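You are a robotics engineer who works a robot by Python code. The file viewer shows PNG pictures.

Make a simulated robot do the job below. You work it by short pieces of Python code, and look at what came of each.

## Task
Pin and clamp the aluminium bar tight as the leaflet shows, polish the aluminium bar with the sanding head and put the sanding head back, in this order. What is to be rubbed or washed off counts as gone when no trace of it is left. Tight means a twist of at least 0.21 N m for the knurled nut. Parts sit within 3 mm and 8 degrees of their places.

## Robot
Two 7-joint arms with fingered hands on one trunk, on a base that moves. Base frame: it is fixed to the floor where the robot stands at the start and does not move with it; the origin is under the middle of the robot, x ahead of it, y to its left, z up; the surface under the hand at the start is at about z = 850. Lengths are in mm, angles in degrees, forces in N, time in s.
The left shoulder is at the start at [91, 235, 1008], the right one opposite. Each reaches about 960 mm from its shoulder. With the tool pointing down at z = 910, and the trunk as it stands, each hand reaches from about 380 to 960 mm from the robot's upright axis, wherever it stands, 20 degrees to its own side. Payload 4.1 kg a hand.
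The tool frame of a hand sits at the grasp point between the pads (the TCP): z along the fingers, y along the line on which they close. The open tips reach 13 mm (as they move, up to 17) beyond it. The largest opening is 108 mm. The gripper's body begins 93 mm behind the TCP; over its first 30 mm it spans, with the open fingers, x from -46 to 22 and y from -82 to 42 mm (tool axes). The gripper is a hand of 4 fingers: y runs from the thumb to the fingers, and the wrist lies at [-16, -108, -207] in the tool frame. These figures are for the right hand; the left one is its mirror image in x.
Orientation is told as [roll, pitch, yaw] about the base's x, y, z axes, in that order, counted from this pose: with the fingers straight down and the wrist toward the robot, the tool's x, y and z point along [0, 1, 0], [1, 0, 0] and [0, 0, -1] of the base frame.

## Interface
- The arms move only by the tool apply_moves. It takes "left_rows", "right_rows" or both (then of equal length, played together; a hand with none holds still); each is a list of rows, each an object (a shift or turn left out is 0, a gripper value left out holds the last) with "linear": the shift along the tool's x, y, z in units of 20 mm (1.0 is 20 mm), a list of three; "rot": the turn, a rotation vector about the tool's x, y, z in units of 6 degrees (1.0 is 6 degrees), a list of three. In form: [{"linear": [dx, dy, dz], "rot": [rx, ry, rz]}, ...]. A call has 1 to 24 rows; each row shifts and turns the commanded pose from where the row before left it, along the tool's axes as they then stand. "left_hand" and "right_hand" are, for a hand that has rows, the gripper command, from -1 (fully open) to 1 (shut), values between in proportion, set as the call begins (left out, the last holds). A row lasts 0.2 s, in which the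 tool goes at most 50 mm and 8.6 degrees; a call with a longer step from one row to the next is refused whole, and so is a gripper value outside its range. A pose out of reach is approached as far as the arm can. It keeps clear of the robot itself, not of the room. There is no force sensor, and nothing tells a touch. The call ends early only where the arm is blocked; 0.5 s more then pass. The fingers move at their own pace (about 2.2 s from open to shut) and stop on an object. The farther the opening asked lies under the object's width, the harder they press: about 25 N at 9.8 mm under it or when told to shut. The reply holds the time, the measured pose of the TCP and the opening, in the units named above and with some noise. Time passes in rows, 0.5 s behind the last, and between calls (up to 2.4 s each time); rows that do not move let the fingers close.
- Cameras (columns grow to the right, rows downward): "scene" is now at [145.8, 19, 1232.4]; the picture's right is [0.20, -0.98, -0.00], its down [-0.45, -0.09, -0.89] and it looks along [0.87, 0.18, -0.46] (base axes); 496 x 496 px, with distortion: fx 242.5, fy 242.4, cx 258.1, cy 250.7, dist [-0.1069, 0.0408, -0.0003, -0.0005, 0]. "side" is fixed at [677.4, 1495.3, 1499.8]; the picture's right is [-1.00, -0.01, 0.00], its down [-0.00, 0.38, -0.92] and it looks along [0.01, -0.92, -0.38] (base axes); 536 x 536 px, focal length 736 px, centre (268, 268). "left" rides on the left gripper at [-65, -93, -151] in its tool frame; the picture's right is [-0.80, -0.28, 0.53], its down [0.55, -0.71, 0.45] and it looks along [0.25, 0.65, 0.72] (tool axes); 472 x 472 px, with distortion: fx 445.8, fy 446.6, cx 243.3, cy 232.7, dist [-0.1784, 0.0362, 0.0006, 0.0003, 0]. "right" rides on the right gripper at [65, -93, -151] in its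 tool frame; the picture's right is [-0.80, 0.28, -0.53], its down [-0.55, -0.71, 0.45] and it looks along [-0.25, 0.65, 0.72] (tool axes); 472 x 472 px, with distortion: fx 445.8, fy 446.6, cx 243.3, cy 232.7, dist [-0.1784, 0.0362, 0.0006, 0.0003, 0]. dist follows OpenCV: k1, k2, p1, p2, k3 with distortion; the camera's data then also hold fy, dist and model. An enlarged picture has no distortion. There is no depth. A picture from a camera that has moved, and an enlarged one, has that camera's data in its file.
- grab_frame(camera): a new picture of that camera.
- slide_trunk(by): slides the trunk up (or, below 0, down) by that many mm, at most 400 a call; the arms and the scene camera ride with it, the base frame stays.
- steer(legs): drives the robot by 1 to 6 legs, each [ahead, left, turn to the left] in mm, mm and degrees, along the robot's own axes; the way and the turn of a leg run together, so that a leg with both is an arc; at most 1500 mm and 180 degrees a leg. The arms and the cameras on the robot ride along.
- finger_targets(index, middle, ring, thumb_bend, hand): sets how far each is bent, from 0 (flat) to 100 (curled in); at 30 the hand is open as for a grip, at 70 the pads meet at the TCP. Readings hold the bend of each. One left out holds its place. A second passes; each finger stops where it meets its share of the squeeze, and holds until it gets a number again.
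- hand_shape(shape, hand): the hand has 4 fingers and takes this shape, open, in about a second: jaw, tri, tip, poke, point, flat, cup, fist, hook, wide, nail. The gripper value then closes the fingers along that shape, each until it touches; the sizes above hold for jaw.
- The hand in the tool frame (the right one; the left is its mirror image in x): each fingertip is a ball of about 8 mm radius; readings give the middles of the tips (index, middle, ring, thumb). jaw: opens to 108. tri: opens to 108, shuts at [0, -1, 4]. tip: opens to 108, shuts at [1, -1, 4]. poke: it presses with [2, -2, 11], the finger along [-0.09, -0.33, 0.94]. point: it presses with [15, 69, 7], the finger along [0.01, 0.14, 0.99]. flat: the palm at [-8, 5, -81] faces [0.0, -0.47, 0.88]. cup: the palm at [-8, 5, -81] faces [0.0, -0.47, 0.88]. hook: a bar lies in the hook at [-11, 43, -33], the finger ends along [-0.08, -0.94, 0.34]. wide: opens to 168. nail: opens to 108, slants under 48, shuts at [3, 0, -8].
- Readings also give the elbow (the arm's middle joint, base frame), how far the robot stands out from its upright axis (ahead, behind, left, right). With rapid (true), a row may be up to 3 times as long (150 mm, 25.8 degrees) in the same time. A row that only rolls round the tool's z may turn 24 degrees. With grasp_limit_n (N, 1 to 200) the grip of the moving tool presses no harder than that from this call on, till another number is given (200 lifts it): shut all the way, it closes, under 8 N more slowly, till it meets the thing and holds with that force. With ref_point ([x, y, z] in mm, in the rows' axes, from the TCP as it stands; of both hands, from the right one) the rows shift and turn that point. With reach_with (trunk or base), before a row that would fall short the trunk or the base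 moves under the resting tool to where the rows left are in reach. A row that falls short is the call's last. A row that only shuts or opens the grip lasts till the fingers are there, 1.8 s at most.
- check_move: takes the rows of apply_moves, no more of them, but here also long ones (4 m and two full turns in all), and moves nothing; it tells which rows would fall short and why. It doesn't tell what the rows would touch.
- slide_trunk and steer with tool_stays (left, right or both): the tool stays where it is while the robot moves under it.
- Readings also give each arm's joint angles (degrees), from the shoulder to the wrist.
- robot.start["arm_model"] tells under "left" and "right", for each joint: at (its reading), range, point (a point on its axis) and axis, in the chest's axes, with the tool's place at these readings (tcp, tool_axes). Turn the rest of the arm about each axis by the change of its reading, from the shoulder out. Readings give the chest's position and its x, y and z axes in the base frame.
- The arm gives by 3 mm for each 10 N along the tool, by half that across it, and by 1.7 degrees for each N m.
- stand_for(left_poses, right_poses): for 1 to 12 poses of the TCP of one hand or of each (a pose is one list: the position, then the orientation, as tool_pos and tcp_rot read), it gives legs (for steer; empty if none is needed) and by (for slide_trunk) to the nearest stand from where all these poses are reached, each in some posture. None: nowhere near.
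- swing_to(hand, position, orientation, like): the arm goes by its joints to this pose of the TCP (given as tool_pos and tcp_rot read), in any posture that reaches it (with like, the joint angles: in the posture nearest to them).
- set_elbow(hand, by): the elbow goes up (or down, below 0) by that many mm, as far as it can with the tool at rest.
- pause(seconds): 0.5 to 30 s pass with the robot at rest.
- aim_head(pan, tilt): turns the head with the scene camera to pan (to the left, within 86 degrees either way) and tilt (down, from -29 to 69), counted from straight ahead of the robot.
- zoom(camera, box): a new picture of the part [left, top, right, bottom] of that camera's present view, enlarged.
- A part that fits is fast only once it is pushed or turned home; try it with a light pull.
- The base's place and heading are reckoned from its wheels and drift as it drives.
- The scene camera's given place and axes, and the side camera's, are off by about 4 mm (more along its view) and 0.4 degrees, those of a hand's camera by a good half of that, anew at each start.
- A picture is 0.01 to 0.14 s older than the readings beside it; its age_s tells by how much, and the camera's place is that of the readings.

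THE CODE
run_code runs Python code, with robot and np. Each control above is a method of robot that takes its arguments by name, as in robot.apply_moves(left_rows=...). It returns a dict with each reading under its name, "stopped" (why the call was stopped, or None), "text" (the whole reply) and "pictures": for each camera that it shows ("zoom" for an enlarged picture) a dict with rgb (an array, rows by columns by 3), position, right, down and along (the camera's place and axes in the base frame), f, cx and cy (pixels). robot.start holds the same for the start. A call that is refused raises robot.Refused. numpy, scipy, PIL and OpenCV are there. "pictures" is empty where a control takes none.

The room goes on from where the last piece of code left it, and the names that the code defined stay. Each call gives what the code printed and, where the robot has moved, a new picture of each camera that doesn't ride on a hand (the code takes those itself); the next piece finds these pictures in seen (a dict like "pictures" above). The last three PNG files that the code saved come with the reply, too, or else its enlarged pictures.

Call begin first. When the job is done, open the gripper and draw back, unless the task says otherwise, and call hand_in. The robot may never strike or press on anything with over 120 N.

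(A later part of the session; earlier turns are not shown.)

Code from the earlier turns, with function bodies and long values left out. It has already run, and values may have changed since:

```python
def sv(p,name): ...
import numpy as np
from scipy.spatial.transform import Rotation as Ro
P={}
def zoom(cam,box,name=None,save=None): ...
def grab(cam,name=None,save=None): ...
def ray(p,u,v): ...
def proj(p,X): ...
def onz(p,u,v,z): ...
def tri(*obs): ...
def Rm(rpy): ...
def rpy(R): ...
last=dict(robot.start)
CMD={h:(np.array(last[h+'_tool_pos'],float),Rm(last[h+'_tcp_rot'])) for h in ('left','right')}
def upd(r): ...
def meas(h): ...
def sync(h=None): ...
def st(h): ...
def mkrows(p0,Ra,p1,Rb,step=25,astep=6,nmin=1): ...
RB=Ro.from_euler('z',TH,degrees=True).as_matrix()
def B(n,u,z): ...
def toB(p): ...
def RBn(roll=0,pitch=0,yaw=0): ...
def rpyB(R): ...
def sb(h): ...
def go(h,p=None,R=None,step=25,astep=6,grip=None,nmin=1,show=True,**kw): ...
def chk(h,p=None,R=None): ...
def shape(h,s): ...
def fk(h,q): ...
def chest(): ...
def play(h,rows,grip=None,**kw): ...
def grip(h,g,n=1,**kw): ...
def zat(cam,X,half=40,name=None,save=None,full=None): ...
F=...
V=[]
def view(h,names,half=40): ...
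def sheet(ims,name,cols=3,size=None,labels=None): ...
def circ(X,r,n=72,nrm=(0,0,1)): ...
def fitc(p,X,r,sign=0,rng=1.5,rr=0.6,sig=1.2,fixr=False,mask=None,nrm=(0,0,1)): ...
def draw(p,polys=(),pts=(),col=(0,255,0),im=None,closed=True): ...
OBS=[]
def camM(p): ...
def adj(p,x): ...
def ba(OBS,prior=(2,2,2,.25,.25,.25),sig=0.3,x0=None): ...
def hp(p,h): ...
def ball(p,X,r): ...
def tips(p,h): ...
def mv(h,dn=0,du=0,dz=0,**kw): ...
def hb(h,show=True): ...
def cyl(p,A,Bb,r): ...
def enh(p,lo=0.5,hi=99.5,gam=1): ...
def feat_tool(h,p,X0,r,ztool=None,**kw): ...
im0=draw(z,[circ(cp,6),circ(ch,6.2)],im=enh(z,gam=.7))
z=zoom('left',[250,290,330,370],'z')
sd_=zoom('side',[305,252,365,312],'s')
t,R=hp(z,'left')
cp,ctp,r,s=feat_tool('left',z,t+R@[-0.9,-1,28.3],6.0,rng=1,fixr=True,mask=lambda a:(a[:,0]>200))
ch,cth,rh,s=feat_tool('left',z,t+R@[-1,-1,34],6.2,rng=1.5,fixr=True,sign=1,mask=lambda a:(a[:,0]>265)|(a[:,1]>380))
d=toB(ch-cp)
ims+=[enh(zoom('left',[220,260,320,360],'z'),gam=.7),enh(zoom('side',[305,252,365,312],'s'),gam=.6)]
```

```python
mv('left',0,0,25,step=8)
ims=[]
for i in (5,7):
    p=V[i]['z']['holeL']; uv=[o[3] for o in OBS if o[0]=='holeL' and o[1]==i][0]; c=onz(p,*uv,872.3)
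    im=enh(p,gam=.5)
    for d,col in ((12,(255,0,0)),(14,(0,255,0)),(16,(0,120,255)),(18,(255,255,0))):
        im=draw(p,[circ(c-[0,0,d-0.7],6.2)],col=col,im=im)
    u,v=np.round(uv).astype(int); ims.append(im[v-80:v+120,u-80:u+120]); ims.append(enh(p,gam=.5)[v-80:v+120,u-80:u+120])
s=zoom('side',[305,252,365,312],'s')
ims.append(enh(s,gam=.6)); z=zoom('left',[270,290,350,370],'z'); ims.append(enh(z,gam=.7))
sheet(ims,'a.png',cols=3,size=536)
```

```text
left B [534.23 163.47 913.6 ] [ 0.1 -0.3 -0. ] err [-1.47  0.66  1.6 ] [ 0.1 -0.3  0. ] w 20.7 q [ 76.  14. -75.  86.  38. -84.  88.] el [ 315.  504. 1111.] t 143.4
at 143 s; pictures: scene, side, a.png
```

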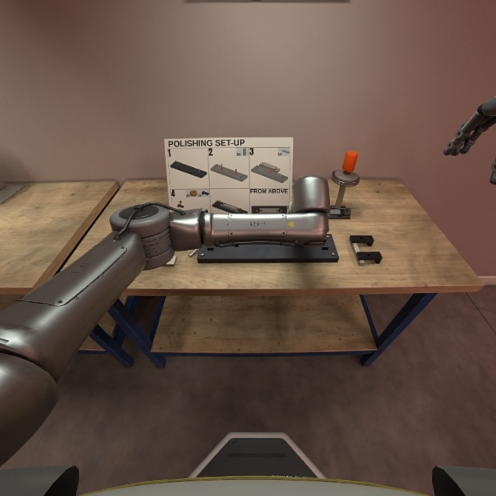

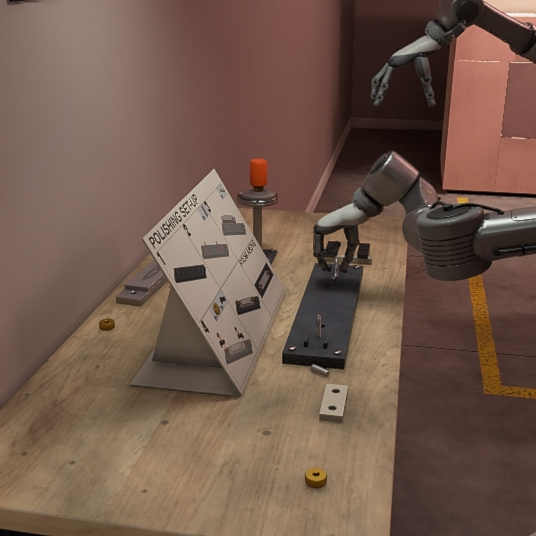

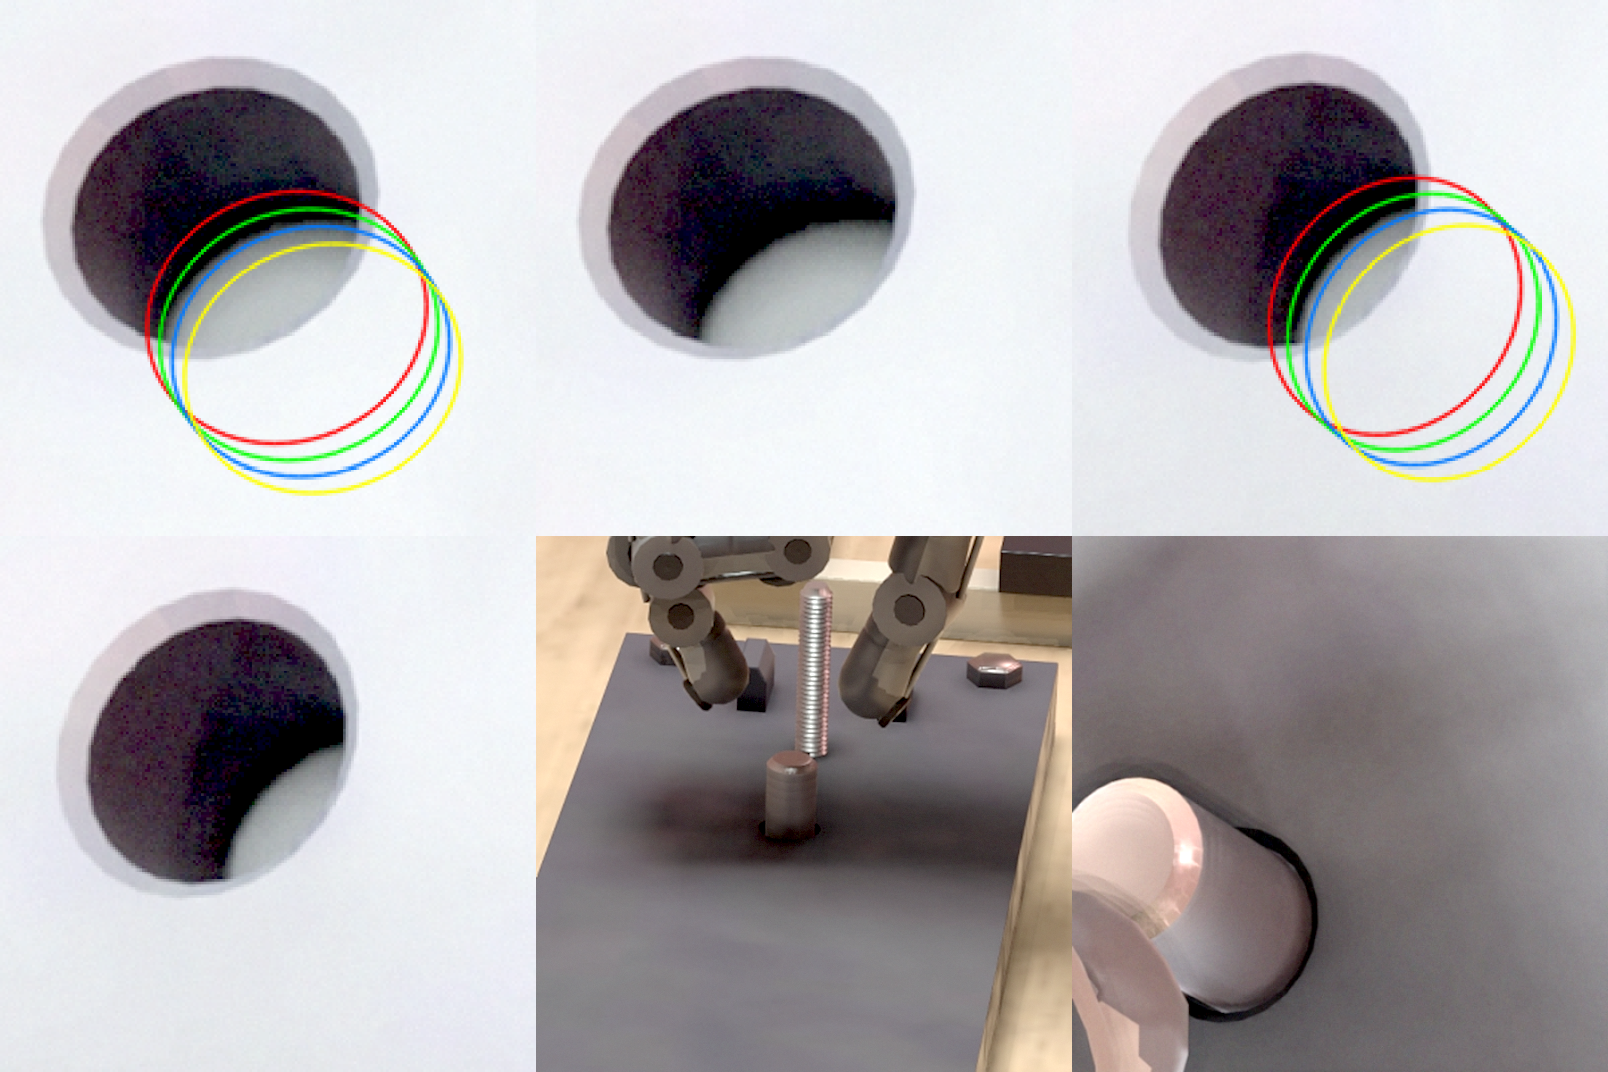

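```python
s0=P['s']
mv('left',0,0,25,step=15,show=False)
shape('left','poke')
mv('left',0.8,0.8,-30,step=8)
a=zoom('side',[305,252,365,312])
mv('left',0,0,-10,step=2); print(last['left_fingertips'])
b=zoom('side',[305,252,365,312])
mv('left',0,0,25,step=8)
c=zoom('side',[305,252,365,312])
sheet([enh(x,gam=.6) for x in (s0,a,b,c)],'a.png',cols=2,size=536)
```

```text
[[-1.9, 6.1, 5.2], [10.2, -3.8, -48.7], [26.1, -7.4, -56.8], [-6.3, 0.1, -40.7]] 0.0 [67.0, 91.0, 93.0, 100.0]
left B [536.49 164.41 908.5 ] [ 0.1 -0.1 -0. ] err [-0.01  0.81  1.5 ] [ 0.1 -0.1  0. ] w 0.0 q [ 75.  14. -75.  85.  37. -84.  88.] el [ 309.  505. 1106.] t 147.0
left B [536.85 165.2  900.  ] [ 0.1 -0.3 -0. ] err [0.35 1.59 3.  ] [ 0.1 -0.3  0. ] w 0.0 q [ 74.  13. -75.  84.  36. -84.  88.] el [ 306.  505. 1100.] t 148.5
[[-3.8, -0.7, 3.4], [8.8, -3.8, -51.3], [27.3, -7.1, -58.3], [-5.4, -2.1, -43.5]]
left B [535.41 164.72 925.5 ] [ 0.1 -0.2 -0. ] err [-1.09  1.11  3.5 ] [ 0.1 -0.2  0. ] w 0.0 q [ 76.  14. -74.  86.  39. -85.  88.] el [ 315.  503. 1116.] t 149.7
at 150 s; pictures: scene, side, a.png
```

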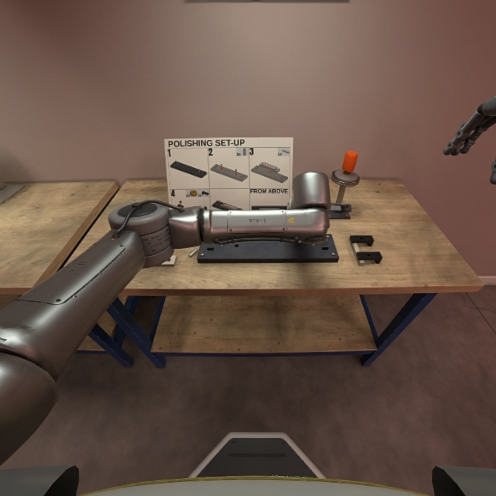

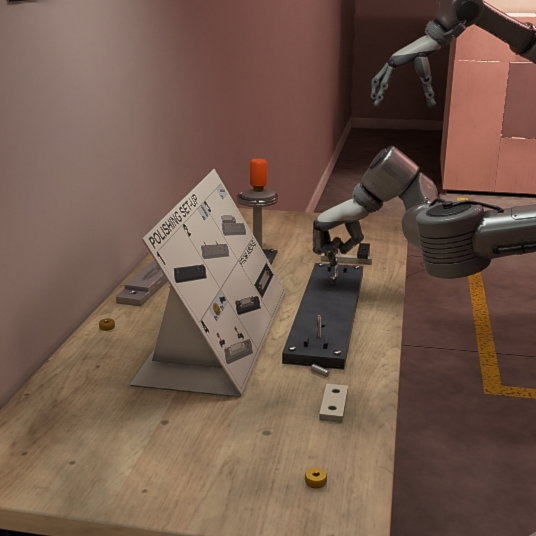

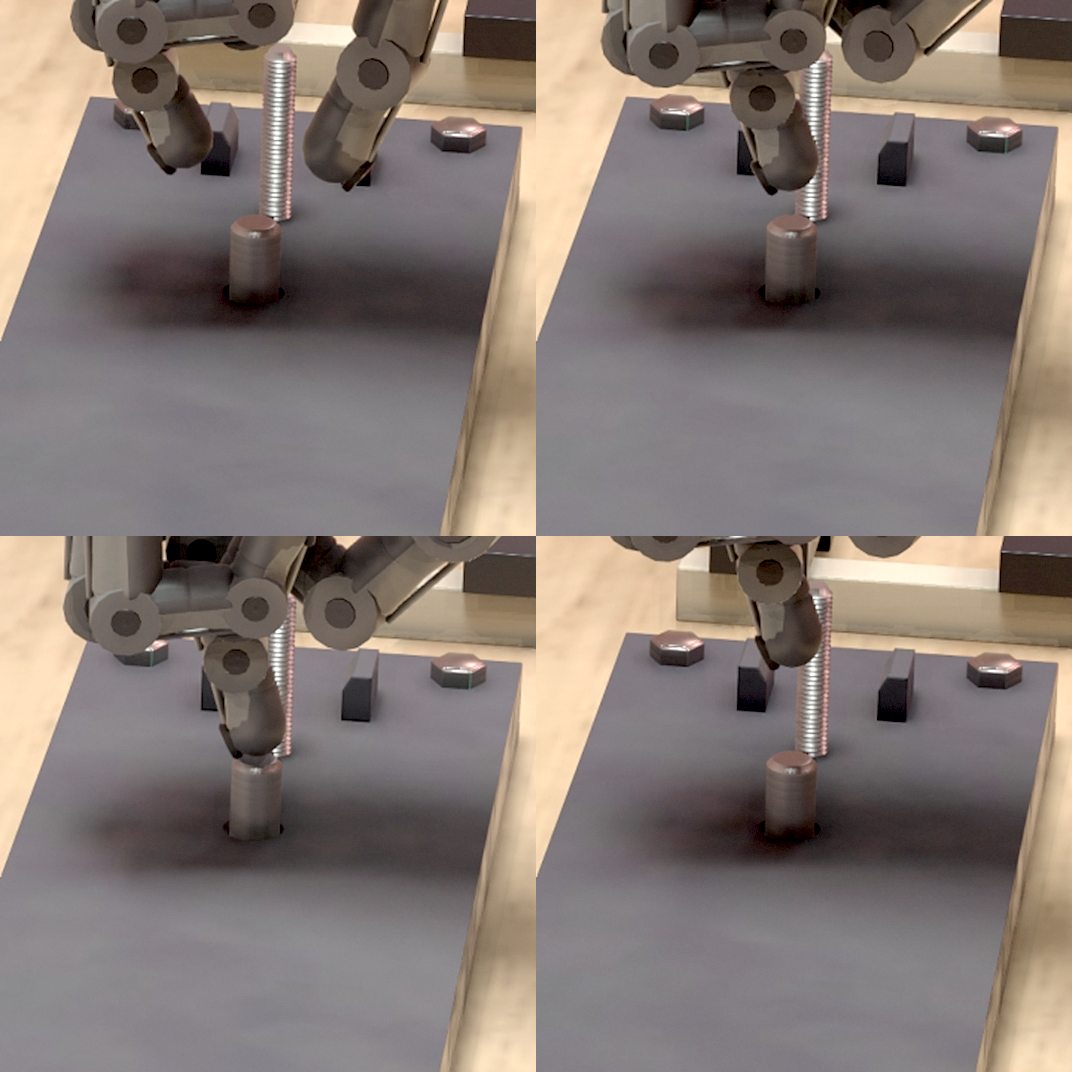

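```python
mv('left',0,0,-22,step=8,show=False)
mv('left',0,0,-6,step=1.5); print(last['left_fingertips'])
b=zoom('side',[305,252,365,312])
mv('left',0,0,60,step=10)
c=zoom('side',[305,252,365,312])
shape('left','tip'); grip('left',0.45)
go('left',B(470,520,975),RBn(),step=25)
F['pinF']=B(510,495,859)
v1=view('left',['pinF'])
go('left',B(440,470,975),RBn(0,0,45),step=25)
v2=view('left',['pinF'])
sheet([enh(b,gam=.6),enh(c,gam=.6),v1['z']['pinF'],v2['z']['pinF']],'a.png',cols=2,size=472)
```

```text
left B [535.94 164.1  901.1 ] [-0.1 -0.4 -0. ] err [-0.56  0.5   7.1 ] [-0.1 -0.4 -0. ] w 0.0 q [ 74.  13. -76.  84.  36. -83.  88.] el [ 308.  505. 1101.] t 151.7
[[-3.0, 0.4, 2.3], [8.8, -3.8, -51.3], [27.3, -7.1, -58.3], [-5.4, -2.1, -43.5]]
left B [534.84 164.5  956.7 ] [-0.  -0.2  0. ] err [-1.66  0.9   2.7 ] [ 0.  -0.2 -0. ] w 0.0 q [ 78.  15. -72.  87.  41. -88.  87.] el [ 315.  506. 1132.] t 153.7
[[0.0, 57.4, 4.2], [8.8, -3.8, -51.3], [27.3, -7.1, -58.3], [7.3, -58.6, 3.0]] 103.4 [32.0, 93.0, 95.0, 31.0]
grip 0.45 w 28.3 [[-1.6, 16.9, 2.7], [8.5, -3.1, -54.3], [27.5, -7.9, -61.8], [1.1, -19.7, 1.9]] [64.0, 95.0, 96.0, 60.0]
left B [469.36 520.95 977.4 ] [-0.  -0.2  0. ] err [-0.64  0.95  2.4 ] [ 0.  -0.2 -0. ] w 29.7 q [ 59.  67. -61. 128.  46. -78.  77.] el [ 176.  828. 1160.] t 160.5
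8 cam in tool [ -64.44  -92.97 -151.43] in cmd [ -63.49  -94.14 -153.5 ] ['pinF']
left B [441.31 470.95 978.3 ] [-0.2 -0.5 45.4] err [1.31 0.95 3.3 ] [ 0.21 -0.49  0.4 ] w 29.7 q [  74.   52.  -74.  128.   56. -112.  132.] el [ 261.  739. 1185.] t 162.6
9 cam in tool [ -64.61  -94.18 -150.4 ] in cmd [ -65.    -93.45 -153.1 ] ['pinF']
at 163 s; pictures: scene, side, a.png
```

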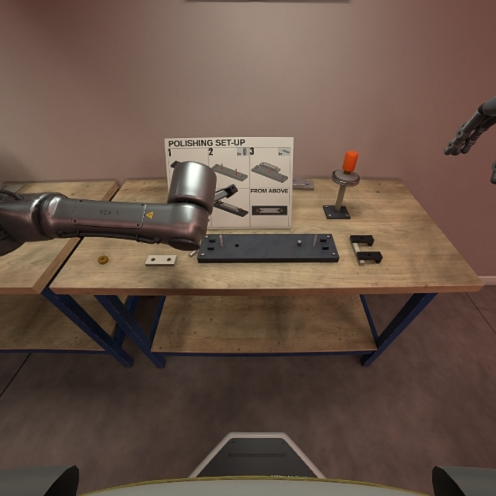

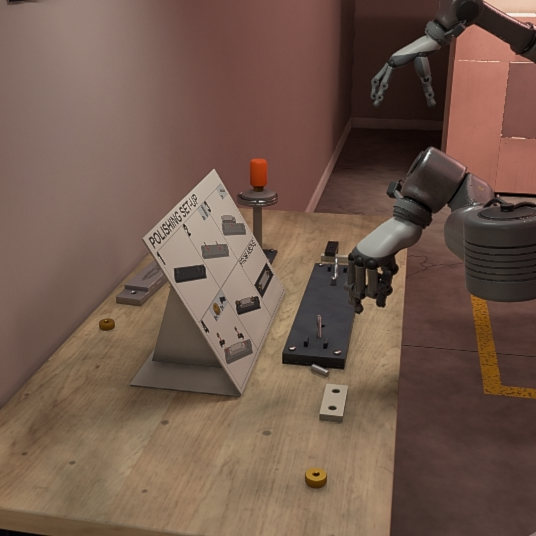

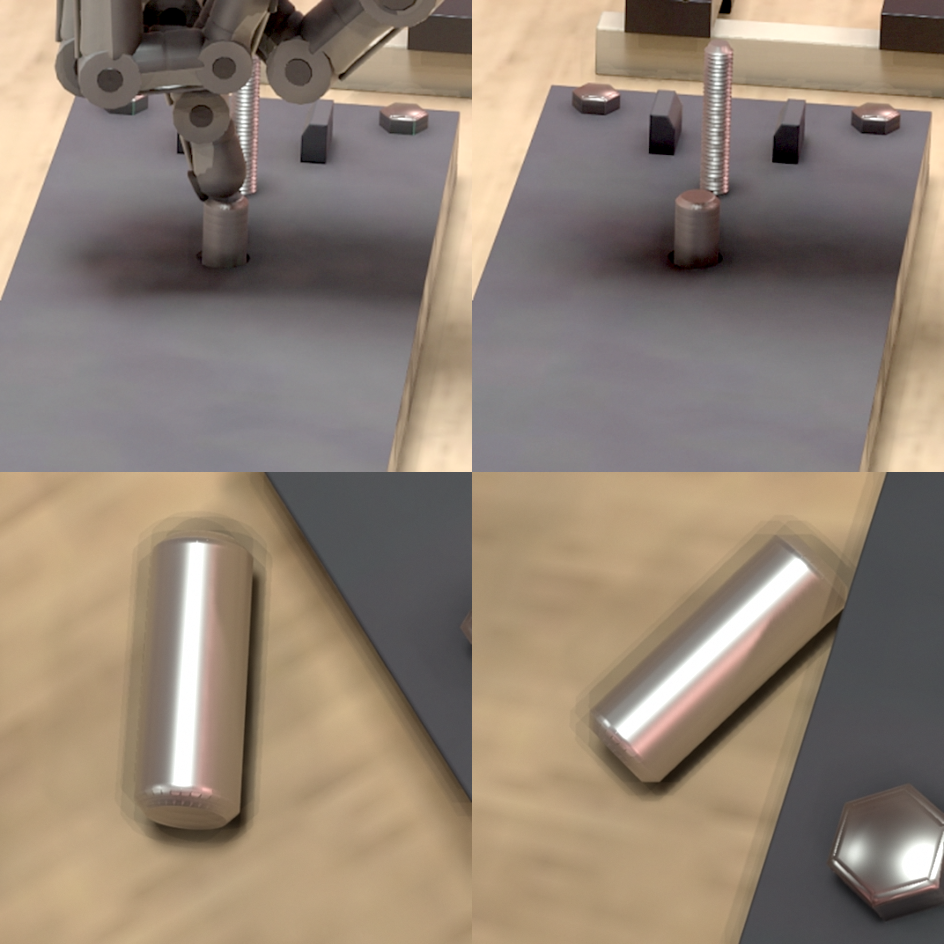

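```python
p1=v1['z']['pinF'];p2=v2['z']['pinF']
A,ra=tri((p1,190,327),(p2,154,276)); Bq,rb=tri((p1,203,82),(p2,341,92)); print(toB(A),ra,toB(Bq),rb,np.linalg.norm(A-Bq))
for p,uv in ((p1,((190,327),(203,82))),(p2,((154,276),(341,92)))):
    a,b=[onz(p,*x,859) for x in uv]; print(toB(a),toB(b),np.linalg.norm(a-b),np.degrees(np.arctan2(*toB(a-b)[1::-1])))
print('plate edge',toB(onz(p1,265,0,873)),toB(onz(p1,470,330,873)),toB(onz(p2,413,0,873)),toB(onz(p2,270,470,873)))
g=v1['full']; print('holder',[toB(onz(g,*x,864)) for x in []])
sheet([draw(p1,cyl(p1,A,Bq,6)),draw(p2,cyl(p2,A,Bq,6)),v1['full'],v2['full']],'a.png',cols=2)
```

```text
[504.23 505.07 854.59] [0.08 0.08] [532.68 489.85 852.49] [0.39 0.39] 32.33198926033624
[502.24 504.32 859.  ] [528.57 488.91 859.  ] 30.508450333053528 149.66646768210873
[502.8  502.65 859.  ] [530.4  486.96 859.  ] 31.750331814256857 150.39339382374934
plate edge [525.51 476.39 873.  ] [479.99 476.22 873.  ] [537.28 475.37 873.  ] [479.6  474.38 873.  ]
holder []
at 163 s; pictures: a.png
```

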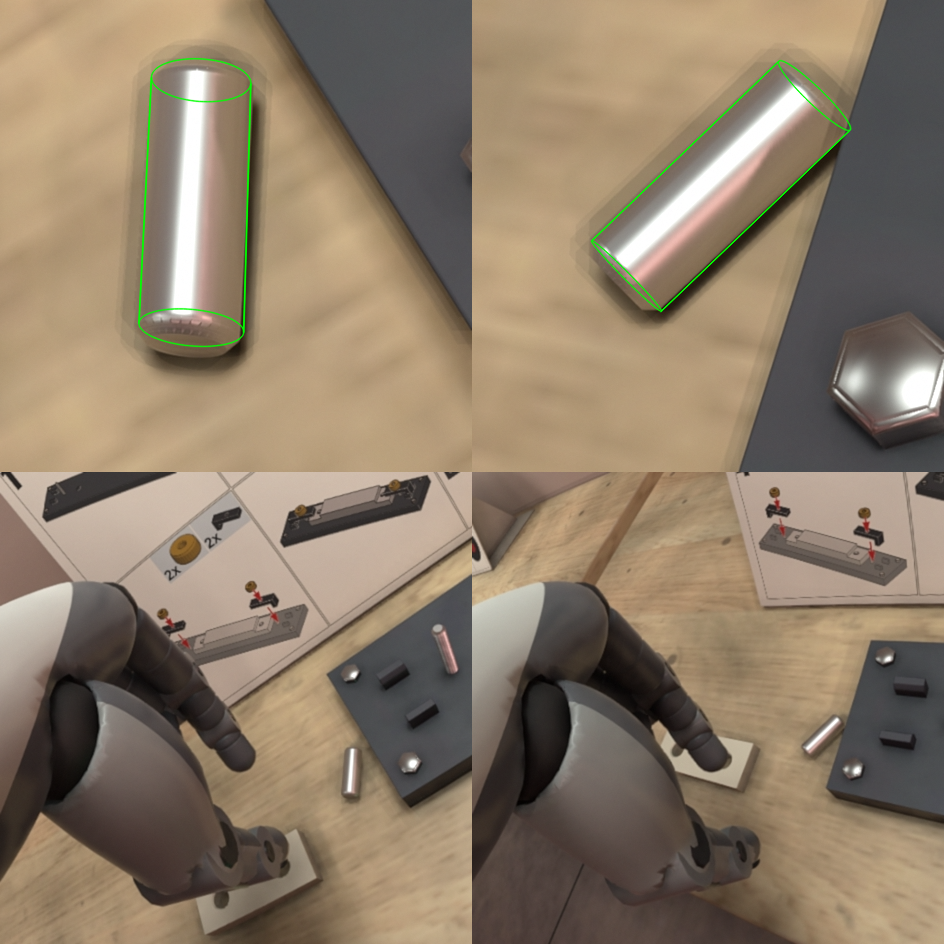

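```python
def Rlean(yaw,a):
    # vertical hand at bench yaw, then leaned so that the hand's body goes toward tool +x (a>0)
    return RBn(0,0,yaw)@Ro.from_euler('y',-a,degrees=True).as_matrix()
Rp=Rlean(60,30); print(RB.T@Rp)
def chkpath(h,poses):
    p0,Ra=CMD[h]; rows=[]; n=max(1,24//len(poses))
    for p,R in poses:
        rows+=mkrows(p0,Ra,np.array(p,float),R,1e9,1e9,n); p0,Ra=np.array(p,float),R
    r=robot.check_move(**{h+'_rows':rows}); print(r['text']); return r
chkpath('left',[(B(505,502,930),Rp),(B(505,502,863),Rp)])
Ri=Rlean(-80,-60); print(RB.T@Ri)
chkpath('left',[(B(505,502,930),Rp),(B(505,502,863),Rp),(B(490,480,960),Rp),(B(490,450,960),Rlean(0,0)),(B(520,360,950),Ri),(B(533,359,890),Ri)])
```

```text
[[-0.75  0.5   0.43]
 [ 0.43  0.87 -0.25]
 [-0.5   0.   -0.87]]
every row is in reach
left fingertips at the last pose, as now bent (base frame): [[606.0, 414.0, 862.0], [563.0, 418.0, 905.0], [545.0, 428.0, 904.0], [576.0, 381.0, 862.0]]
[[ 0.49  0.17  0.85]
 [ 0.09 -0.98  0.15]
 [ 0.87  0.   -0.5 ]]
every row is in reach
left fingertips at the last pose, as now bent (base frame): [[595.0, 231.0, 890.0], [552.0, 258.0, 926.0], [553.0, 262.0, 946.0], [595.0, 276.0, 892.0]]
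at 163 s; pictures: scene, side
```

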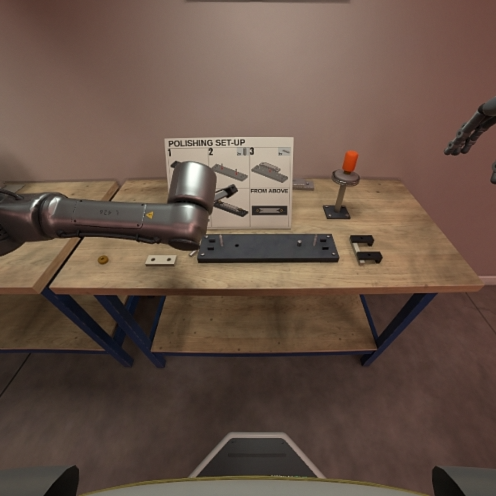

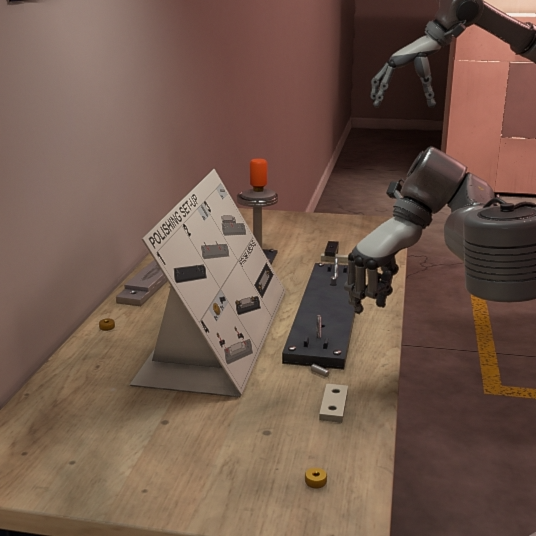

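```python
pA=B(503.2,503.8,857.5); pB_=B(530.2,488.3,857.5)
tgt=B(508,501,859.3)-Rp@[-0.7,0,4]
off=B(-0.5,1,2.4)
grip('left',0.55,3)
go('left',tgt-off+[0,0,70],Rp,step=15,astep=4)
go('left',tgt-off+[0,0,16],Rp,step=8)
z=zoom('left',[230,250,370,390],'z')
im=draw(z,cyl(z,pA,pB_,6)+[ball(z,X,7.5) for X in tips(z,'left')])
s=zoom('side',[285,320,375,410],'s')
sheet([im,s,zoom('scene',[150,215,220,285])],'a.png',cols=3,size=500)
```

```text
grip 0.55 w 21.7 [[-1.7, 20.0, 3.6], [9.7, -4.1, -50.6], [26.9, -7.3, -59.8], [0.6, -19.7, 4.0]] [61.0, 93.0, 95.0, 63.0]
left B [504.52 501.76 932.9 ] [-30.   -0.3  60.1] err [-1.72  0.45  2.89] [ 0.26 -0.15  0.1 ] w 21.7 q [ 61.  56. -77. 124.  27. -96. 153.] el [ 218.  784. 1130.] t 166.1
left B [506.06 503.27 879.3 ] [-30.   -0.3  60. ] err [-0.18  1.97  3.29] [ 0.26 -0.15 -0.  ] w 21.7 q [ 57.  54. -81. 120.  21. -92. 155.] el [ 216.  777. 1100.] t 167.9
at 168 s; pictures: scene, side, a.png
```

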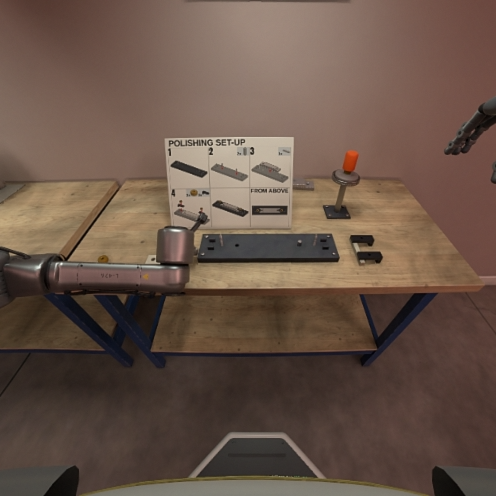

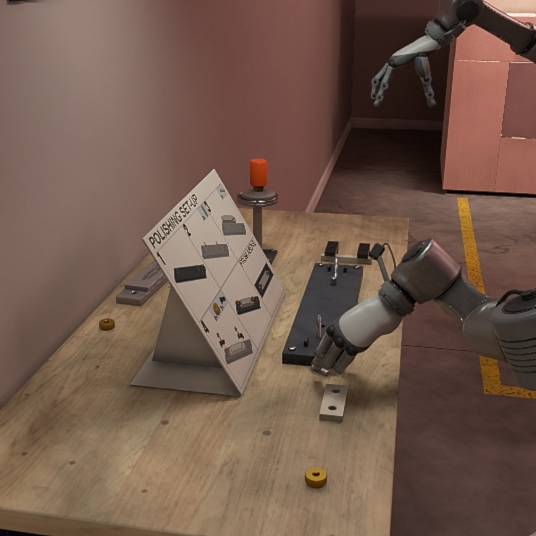

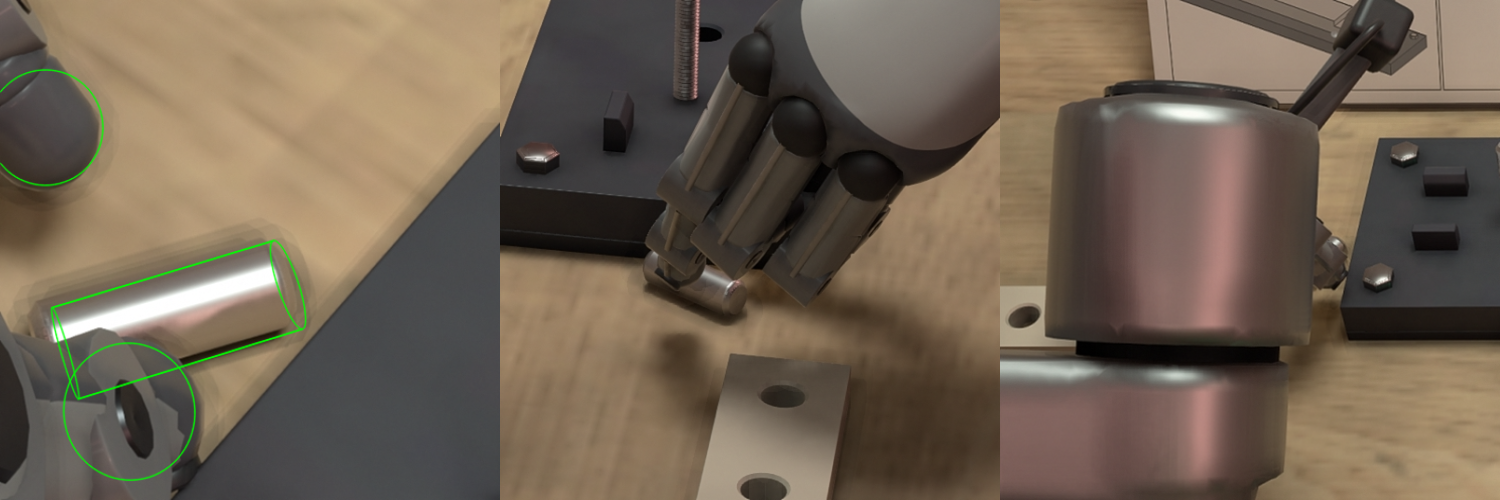

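```python
grip('left',0.66,4)
mv('left',0,0,-10,step=2.5); print(last['left_fingertips'])
z1=zoom('left',[210,250,350,390]); s1=zoom('side',[290,335,360,405])
mv('left',0,0,-6.5,step=1.5); print(last['left_fingertips'])
z=zoom('left',[210,250,350,390],'z')
im=draw(z,cyl(z,pA,pB_,6)+[ball(z,X,7.5) for X in tips(z,'left')])
s=zoom('side',[290,335,360,405],'s')
sheet([z1,s1,im,s],'a.png',cols=2,size=500)
```

```text
grip 0.66 w 18.7 [[0.4, 16.5, 4.4], [8.8, -3.9, -51.1], [27.2, -6.8, -59.4], [0.4, -17.8, 2.6]] [63.0, 93.0, 95.0, 63.0]
left B [506.12 502.47 869.1 ] [-30.2  -0.3  60.1] err [-0.13  1.17  3.09] [ 0.16 -0.32  0.1 ] w 18.7 q [ 56.  54. -81. 119.  20. -91. 155.] el [ 210.  778. 1094.] t 170.1
[[0.4, 16.5, 4.4], [8.8, -3.9, -51.1], [27.2, -6.8, -59.4], [-0.2, -18.4, 3.8]]
left B [505.73 503.92 863.4 ] [-30.2  -0.3  60.1] err [-0.51  2.62  3.89] [ 0.16 -0.32  0.1 ] w 18.9 q [ 56.  53. -81. 119.  19. -91. 155.] el [ 212.  779. 1090.] t 171.2
[[0.4, 16.5, 4.4], [8.8, -3.9, -51.1], [27.2, -6.8, -59.4], [-0.5, -16.9, 2.8]]
at 171 s; pictures: scene, side, a.png
```

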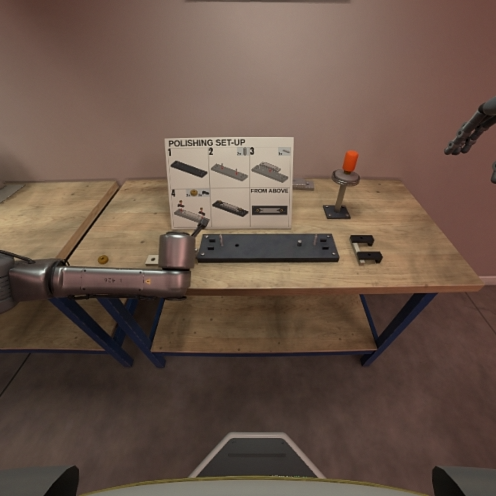

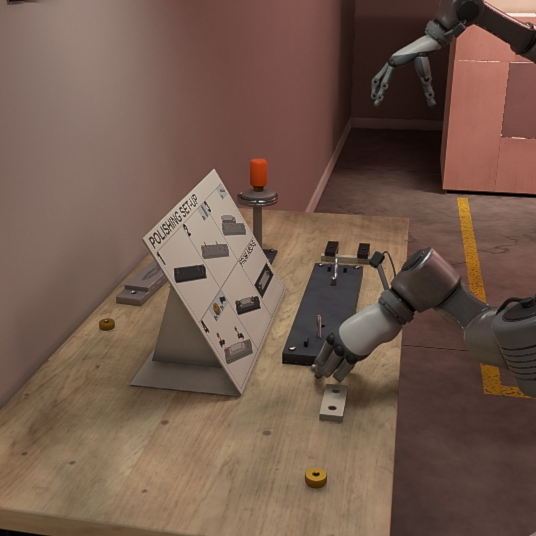

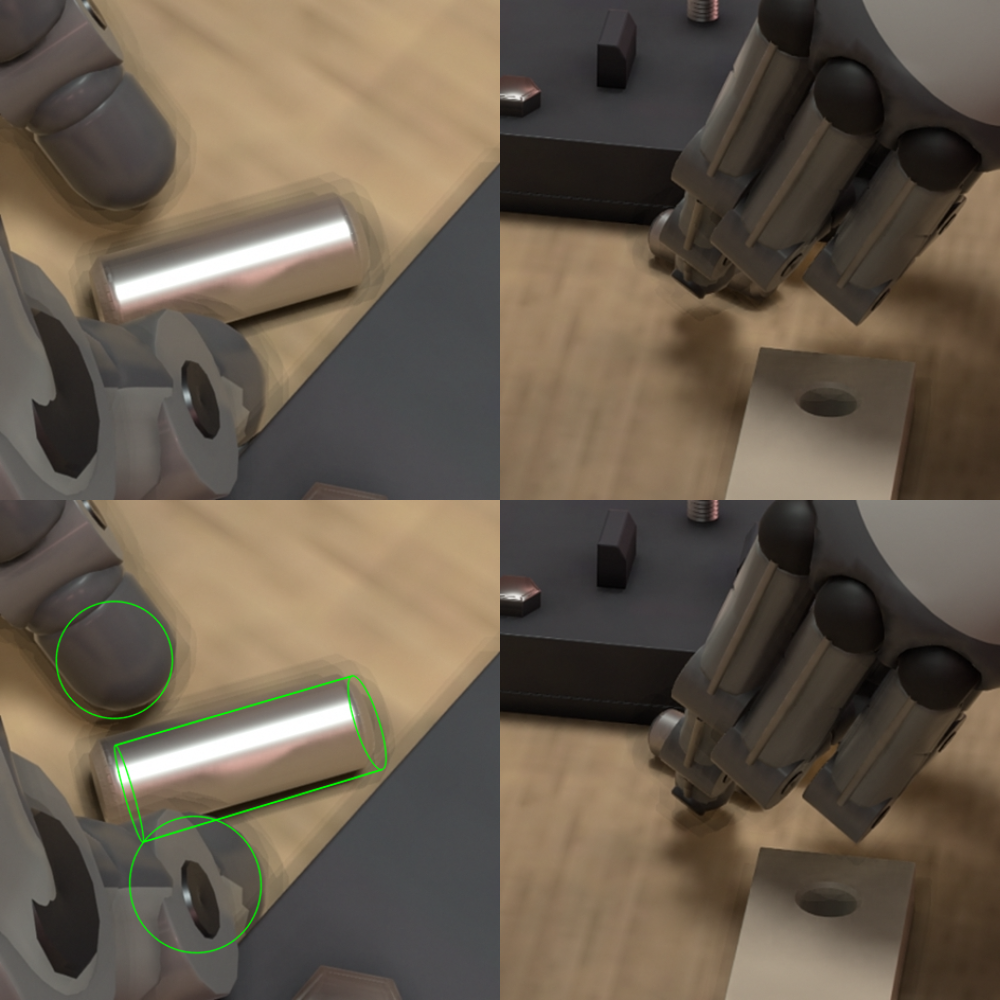

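```python
yt=Rp[:,1]; dd=B(-0.866,0.5,0)
mv('left',0,0,4,step=2,show=False)
go('left',CMD['left'][0]+4*yt+1.5*dd,step=1.5)
z1=zoom('left',[210,250,350,390]); s1=zoom('side',[290,335,360,405])
mv('left',0,0,-4.5,step=1.5); print(last['left_fingertips'])
z=zoom('left',[210,250,350,390],'z')
s=zoom('side',[290,335,360,405],'s')
sheet([z1,s1,z,s],'a.png',cols=2,size=500)
```

```text
left B [505.7  506.77 864.9 ] [-30.   -0.3  59.9] err [-1.25  1.25  1.39] [ 0.26 -0.15 -0.1 ] w 20.2 q [ 56.  54. -82. 119.  19. -90. 155.] el [ 208.  779. 1091.] t 173.2
left B [504.98 508.36 864.8 ] [-30.1  -0.2  59.9] err [-1.96  2.84  5.79] [ 0.12 -0.19 -0.1 ] w 17.8 q [ 56.  54. -82. 119.  19. -90. 155.] el [ 209.  778. 1093.] t 174.2
[[0.4, 16.5, 4.4], [8.8, -3.9, -51.1], [27.2, -6.8, -59.4], [0.0, -16.5, 3.2]]
at 174 s; pictures: scene, side, a.png
```

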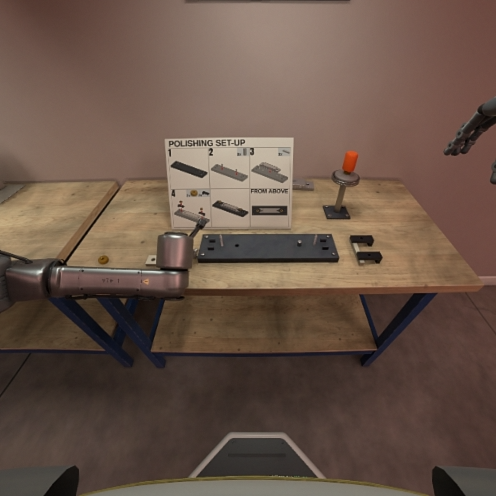

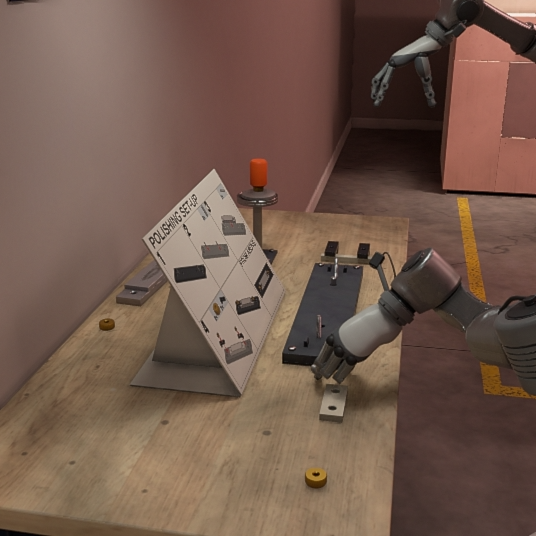

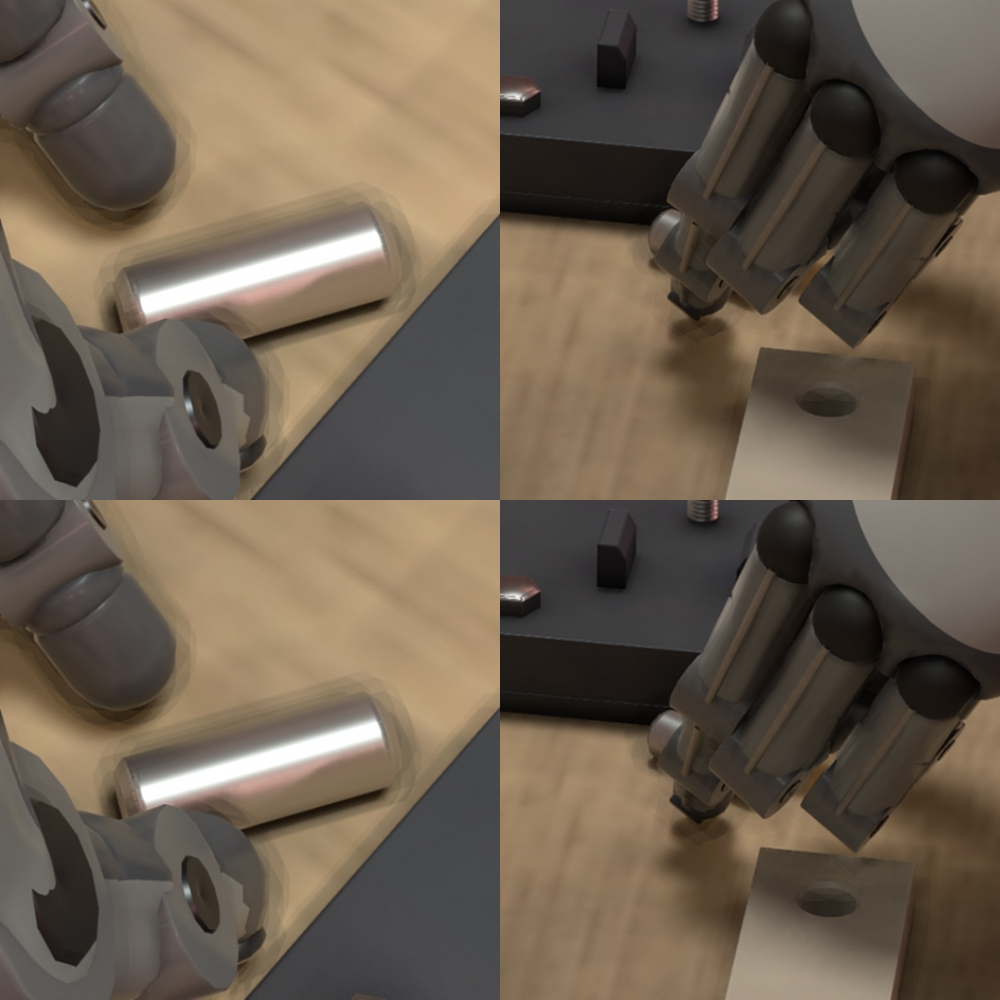

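```python
mv('left',0,0,5,step=2,show=False)
go('left',CMD['left'][0]-3*yt-0.7*dd,step=1.5,show=False)
mv('left',0,0,-3.2,step=1.5)
grip('left',1.0,grasp_limit_n=5); grip('left',1.0,3)
z1=zoom('left',[210,250,350,390]); s1=zoom('side',[290,335,360,405])
mv('left',0,0,6,step=1.5); print(last['left_fingertips'])
z2=zoom('left',[210,250,350,390]); s2=zoom('side',[290,335,360,405])
upd(robot.pause(seconds=8)); print(last['left_fingertips'])
z=zoom('left',[210,250,350,390],'z')
s=zoom('side',[290,335,360,405],'s')
sheet([z1,z2,z,s1,s2,s],'a.png',cols=3,size=472)
```

```text
left B [505.45 504.89 865.1 ] [-30.1  -0.4  60. ] err [-0.6   2.32  4.29] [ 0.3  -0.29 -0.  ] w 18.7 q [ 56.  54. -81. 119.  19. -91. 155.] el [ 209.  778. 1086.] t 177.0
grip 1.0 w 5.7 [[-1.5, 10.5, 4.5], [9.6, -4.3, -57.1], [26.2, -6.5, -64.9], [0.2, -11.7, 3.4]] [67.0, 97.0, 98.0, 67.0]
grip 1.0 w 6.7 [[-2.4, 10.5, 3.4], [9.4, -4.1, -57.6], [27.2, -6.5, -65.7], [0.2, -11.7, 3.4]] [68.0, 97.0, 99.0, 67.0]
left B [505.58 504.71 868.7 ] [-29.9  -0.2  60.1] err [-0.47  2.14  1.89] [ 0.22 -0.01  0.1 ] w 6.3 q [ 56.  54. -81. 119.  20. -91. 155.] el [ 211.  779. 1093.] t 180.6
[[-1.7, 5.5, 3.1], [9.4, -4.1, -57.6], [27.2, -6.5, -65.7], [-1.9, -8.9, 2.5]]
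[[-1.7, 5.5, 3.1], [9.4, -4.1, -57.6], [27.2, -6.5, -65.7], [-1.9, -8.9, 2.5]]
at 189 s; pictures: scene, side, a.png
```

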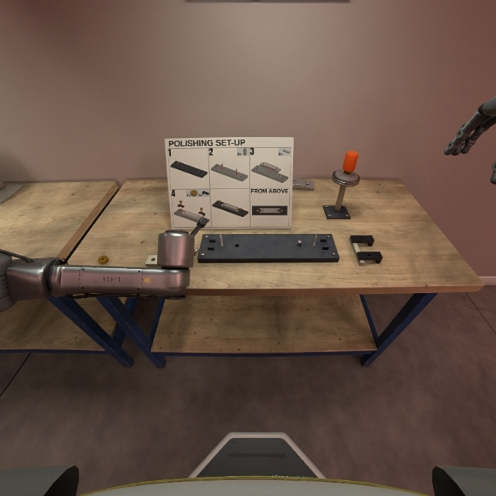

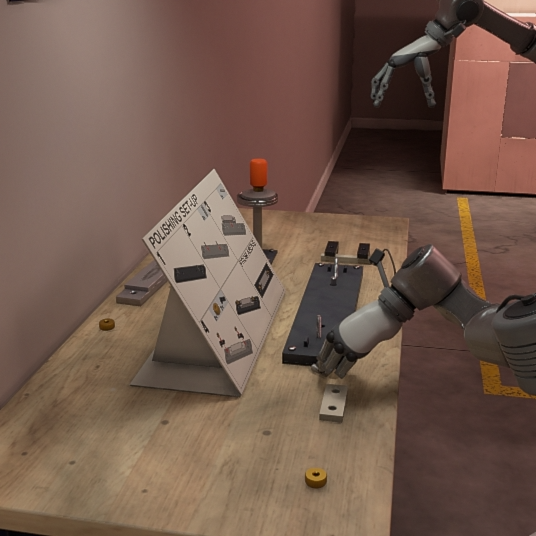

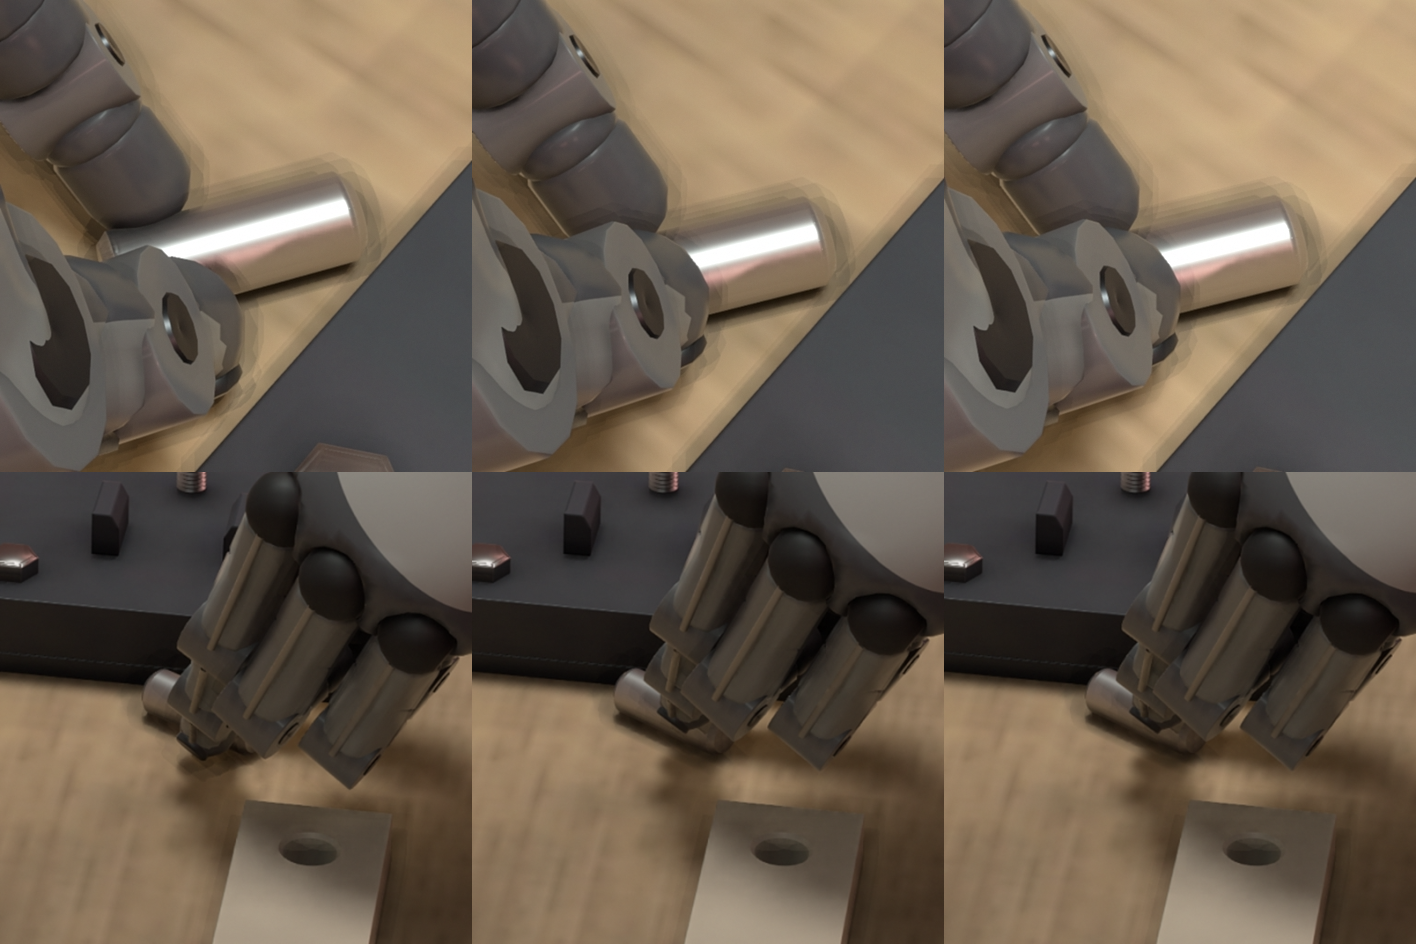

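```python
grip('left',0.66,4)
mv('left',0,0,70,step=12,show=False)
go('left',B(470,520,960),RBn(0,0,-10),step=15,astep=6)
shape('left','nail')
ims=[]
for g in (0.4,0.6,0.75,0.9):
    grip('left',g); grip('left',g,3)
    ims.append(zat('side',meas('left')[0]+[0,0,15],30))
sheet(ims,'a.png',cols=2,size=500)
```

```text
grip 0.66 w 17.9 [[-0.7, 17.2, 3.5], [9.4, -4.6, -50.8], [27.4, -8.0, -60.3], [-0.4, -16.3, 2.5]] [63.0, 93.0, 95.0, 64.0]
left B [468.21 521.65 961.2 ] [  0.1  -0.2 -10.1] err [-1.79  1.65  1.2 ] [ 0.06 -0.21 -0.1 ] w 17.6 q [ 74.  73. -86. 127.  45. -58.  77.] el [ 173.  837. 1237.] t 195.0
[[-0.9, 61.5, 2.8], [9.4, -4.6, -50.8], [27.4, -8.0, -60.3], [7.3, -60.6, 1.3]] 105.9 [30.0, 93.0, 95.0, 30.0]
grip 0.4 w 31.6 [[-1.9, 20.3, -7.4], [9.8, -4.1, -52.5], [26.9, -8.6, -60.9], [1.0, -23.9, -9.6]] [70.0, 94.0, 96.0, 31.0]
grip 0.4 w 33.6 [[-1.5, 23.1, -7.8], [9.9, -3.6, -50.9], [27.5, -7.9, -58.5], [0.4, -25.1, -9.5]] [66.0, 93.0, 95.0, 30.0]
grip 0.6 w 19.7 [[-1.5, 19.0, -6.7], [9.9, -3.6, -50.9], [27.5, -7.8, -59.9], [-0.5, -19.1, -8.9]] [70.0, 93.0, 95.0, 30.0]
grip 0.6 w 21.4 [[-1.5, 19.0, -6.7], [9.9, -3.6, -50.9], [26.7, -8.1, -58.6], [-0.5, -19.1, -8.9]] [70.0, 93.0, 95.0, 30.0]
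grip 0.75 w 11.8 [[-1.3, 15.6, -6.8], [8.9, -4.8, -51.5], [26.9, -7.4, -60.3], [-1.0, -14.4, -8.2]] [71.0, 93.0, 95.0, 29.0]
grip 0.75 w 12.7 [[-3.2, 15.0, -7.1], [8.9, -4.8, -51.5], [26.9, -7.4, -60.3], [-1.0, -14.4, -8.2]] [71.0, 93.0, 95.0, 29.0]
grip 0.9 w 5.9 [[-2.8, 11.8, -6.7], [8.9, -4.8, -51.5], [26.9, -7.4, -60.3], [-2.1, -11.3, -9.2]] [73.0, 93.0, 95.0, 30.0]
grip 0.9 w 5.4 [[-2.8, 11.8, -6.7], [8.9, -4.8, -51.5], [26.9, -7.4, -60.3], [-2.1, -11.3, -9.2]] [73.0, 93.0, 95.0, 30.0]
at 204 s; pictures: scene, side, a.png
```

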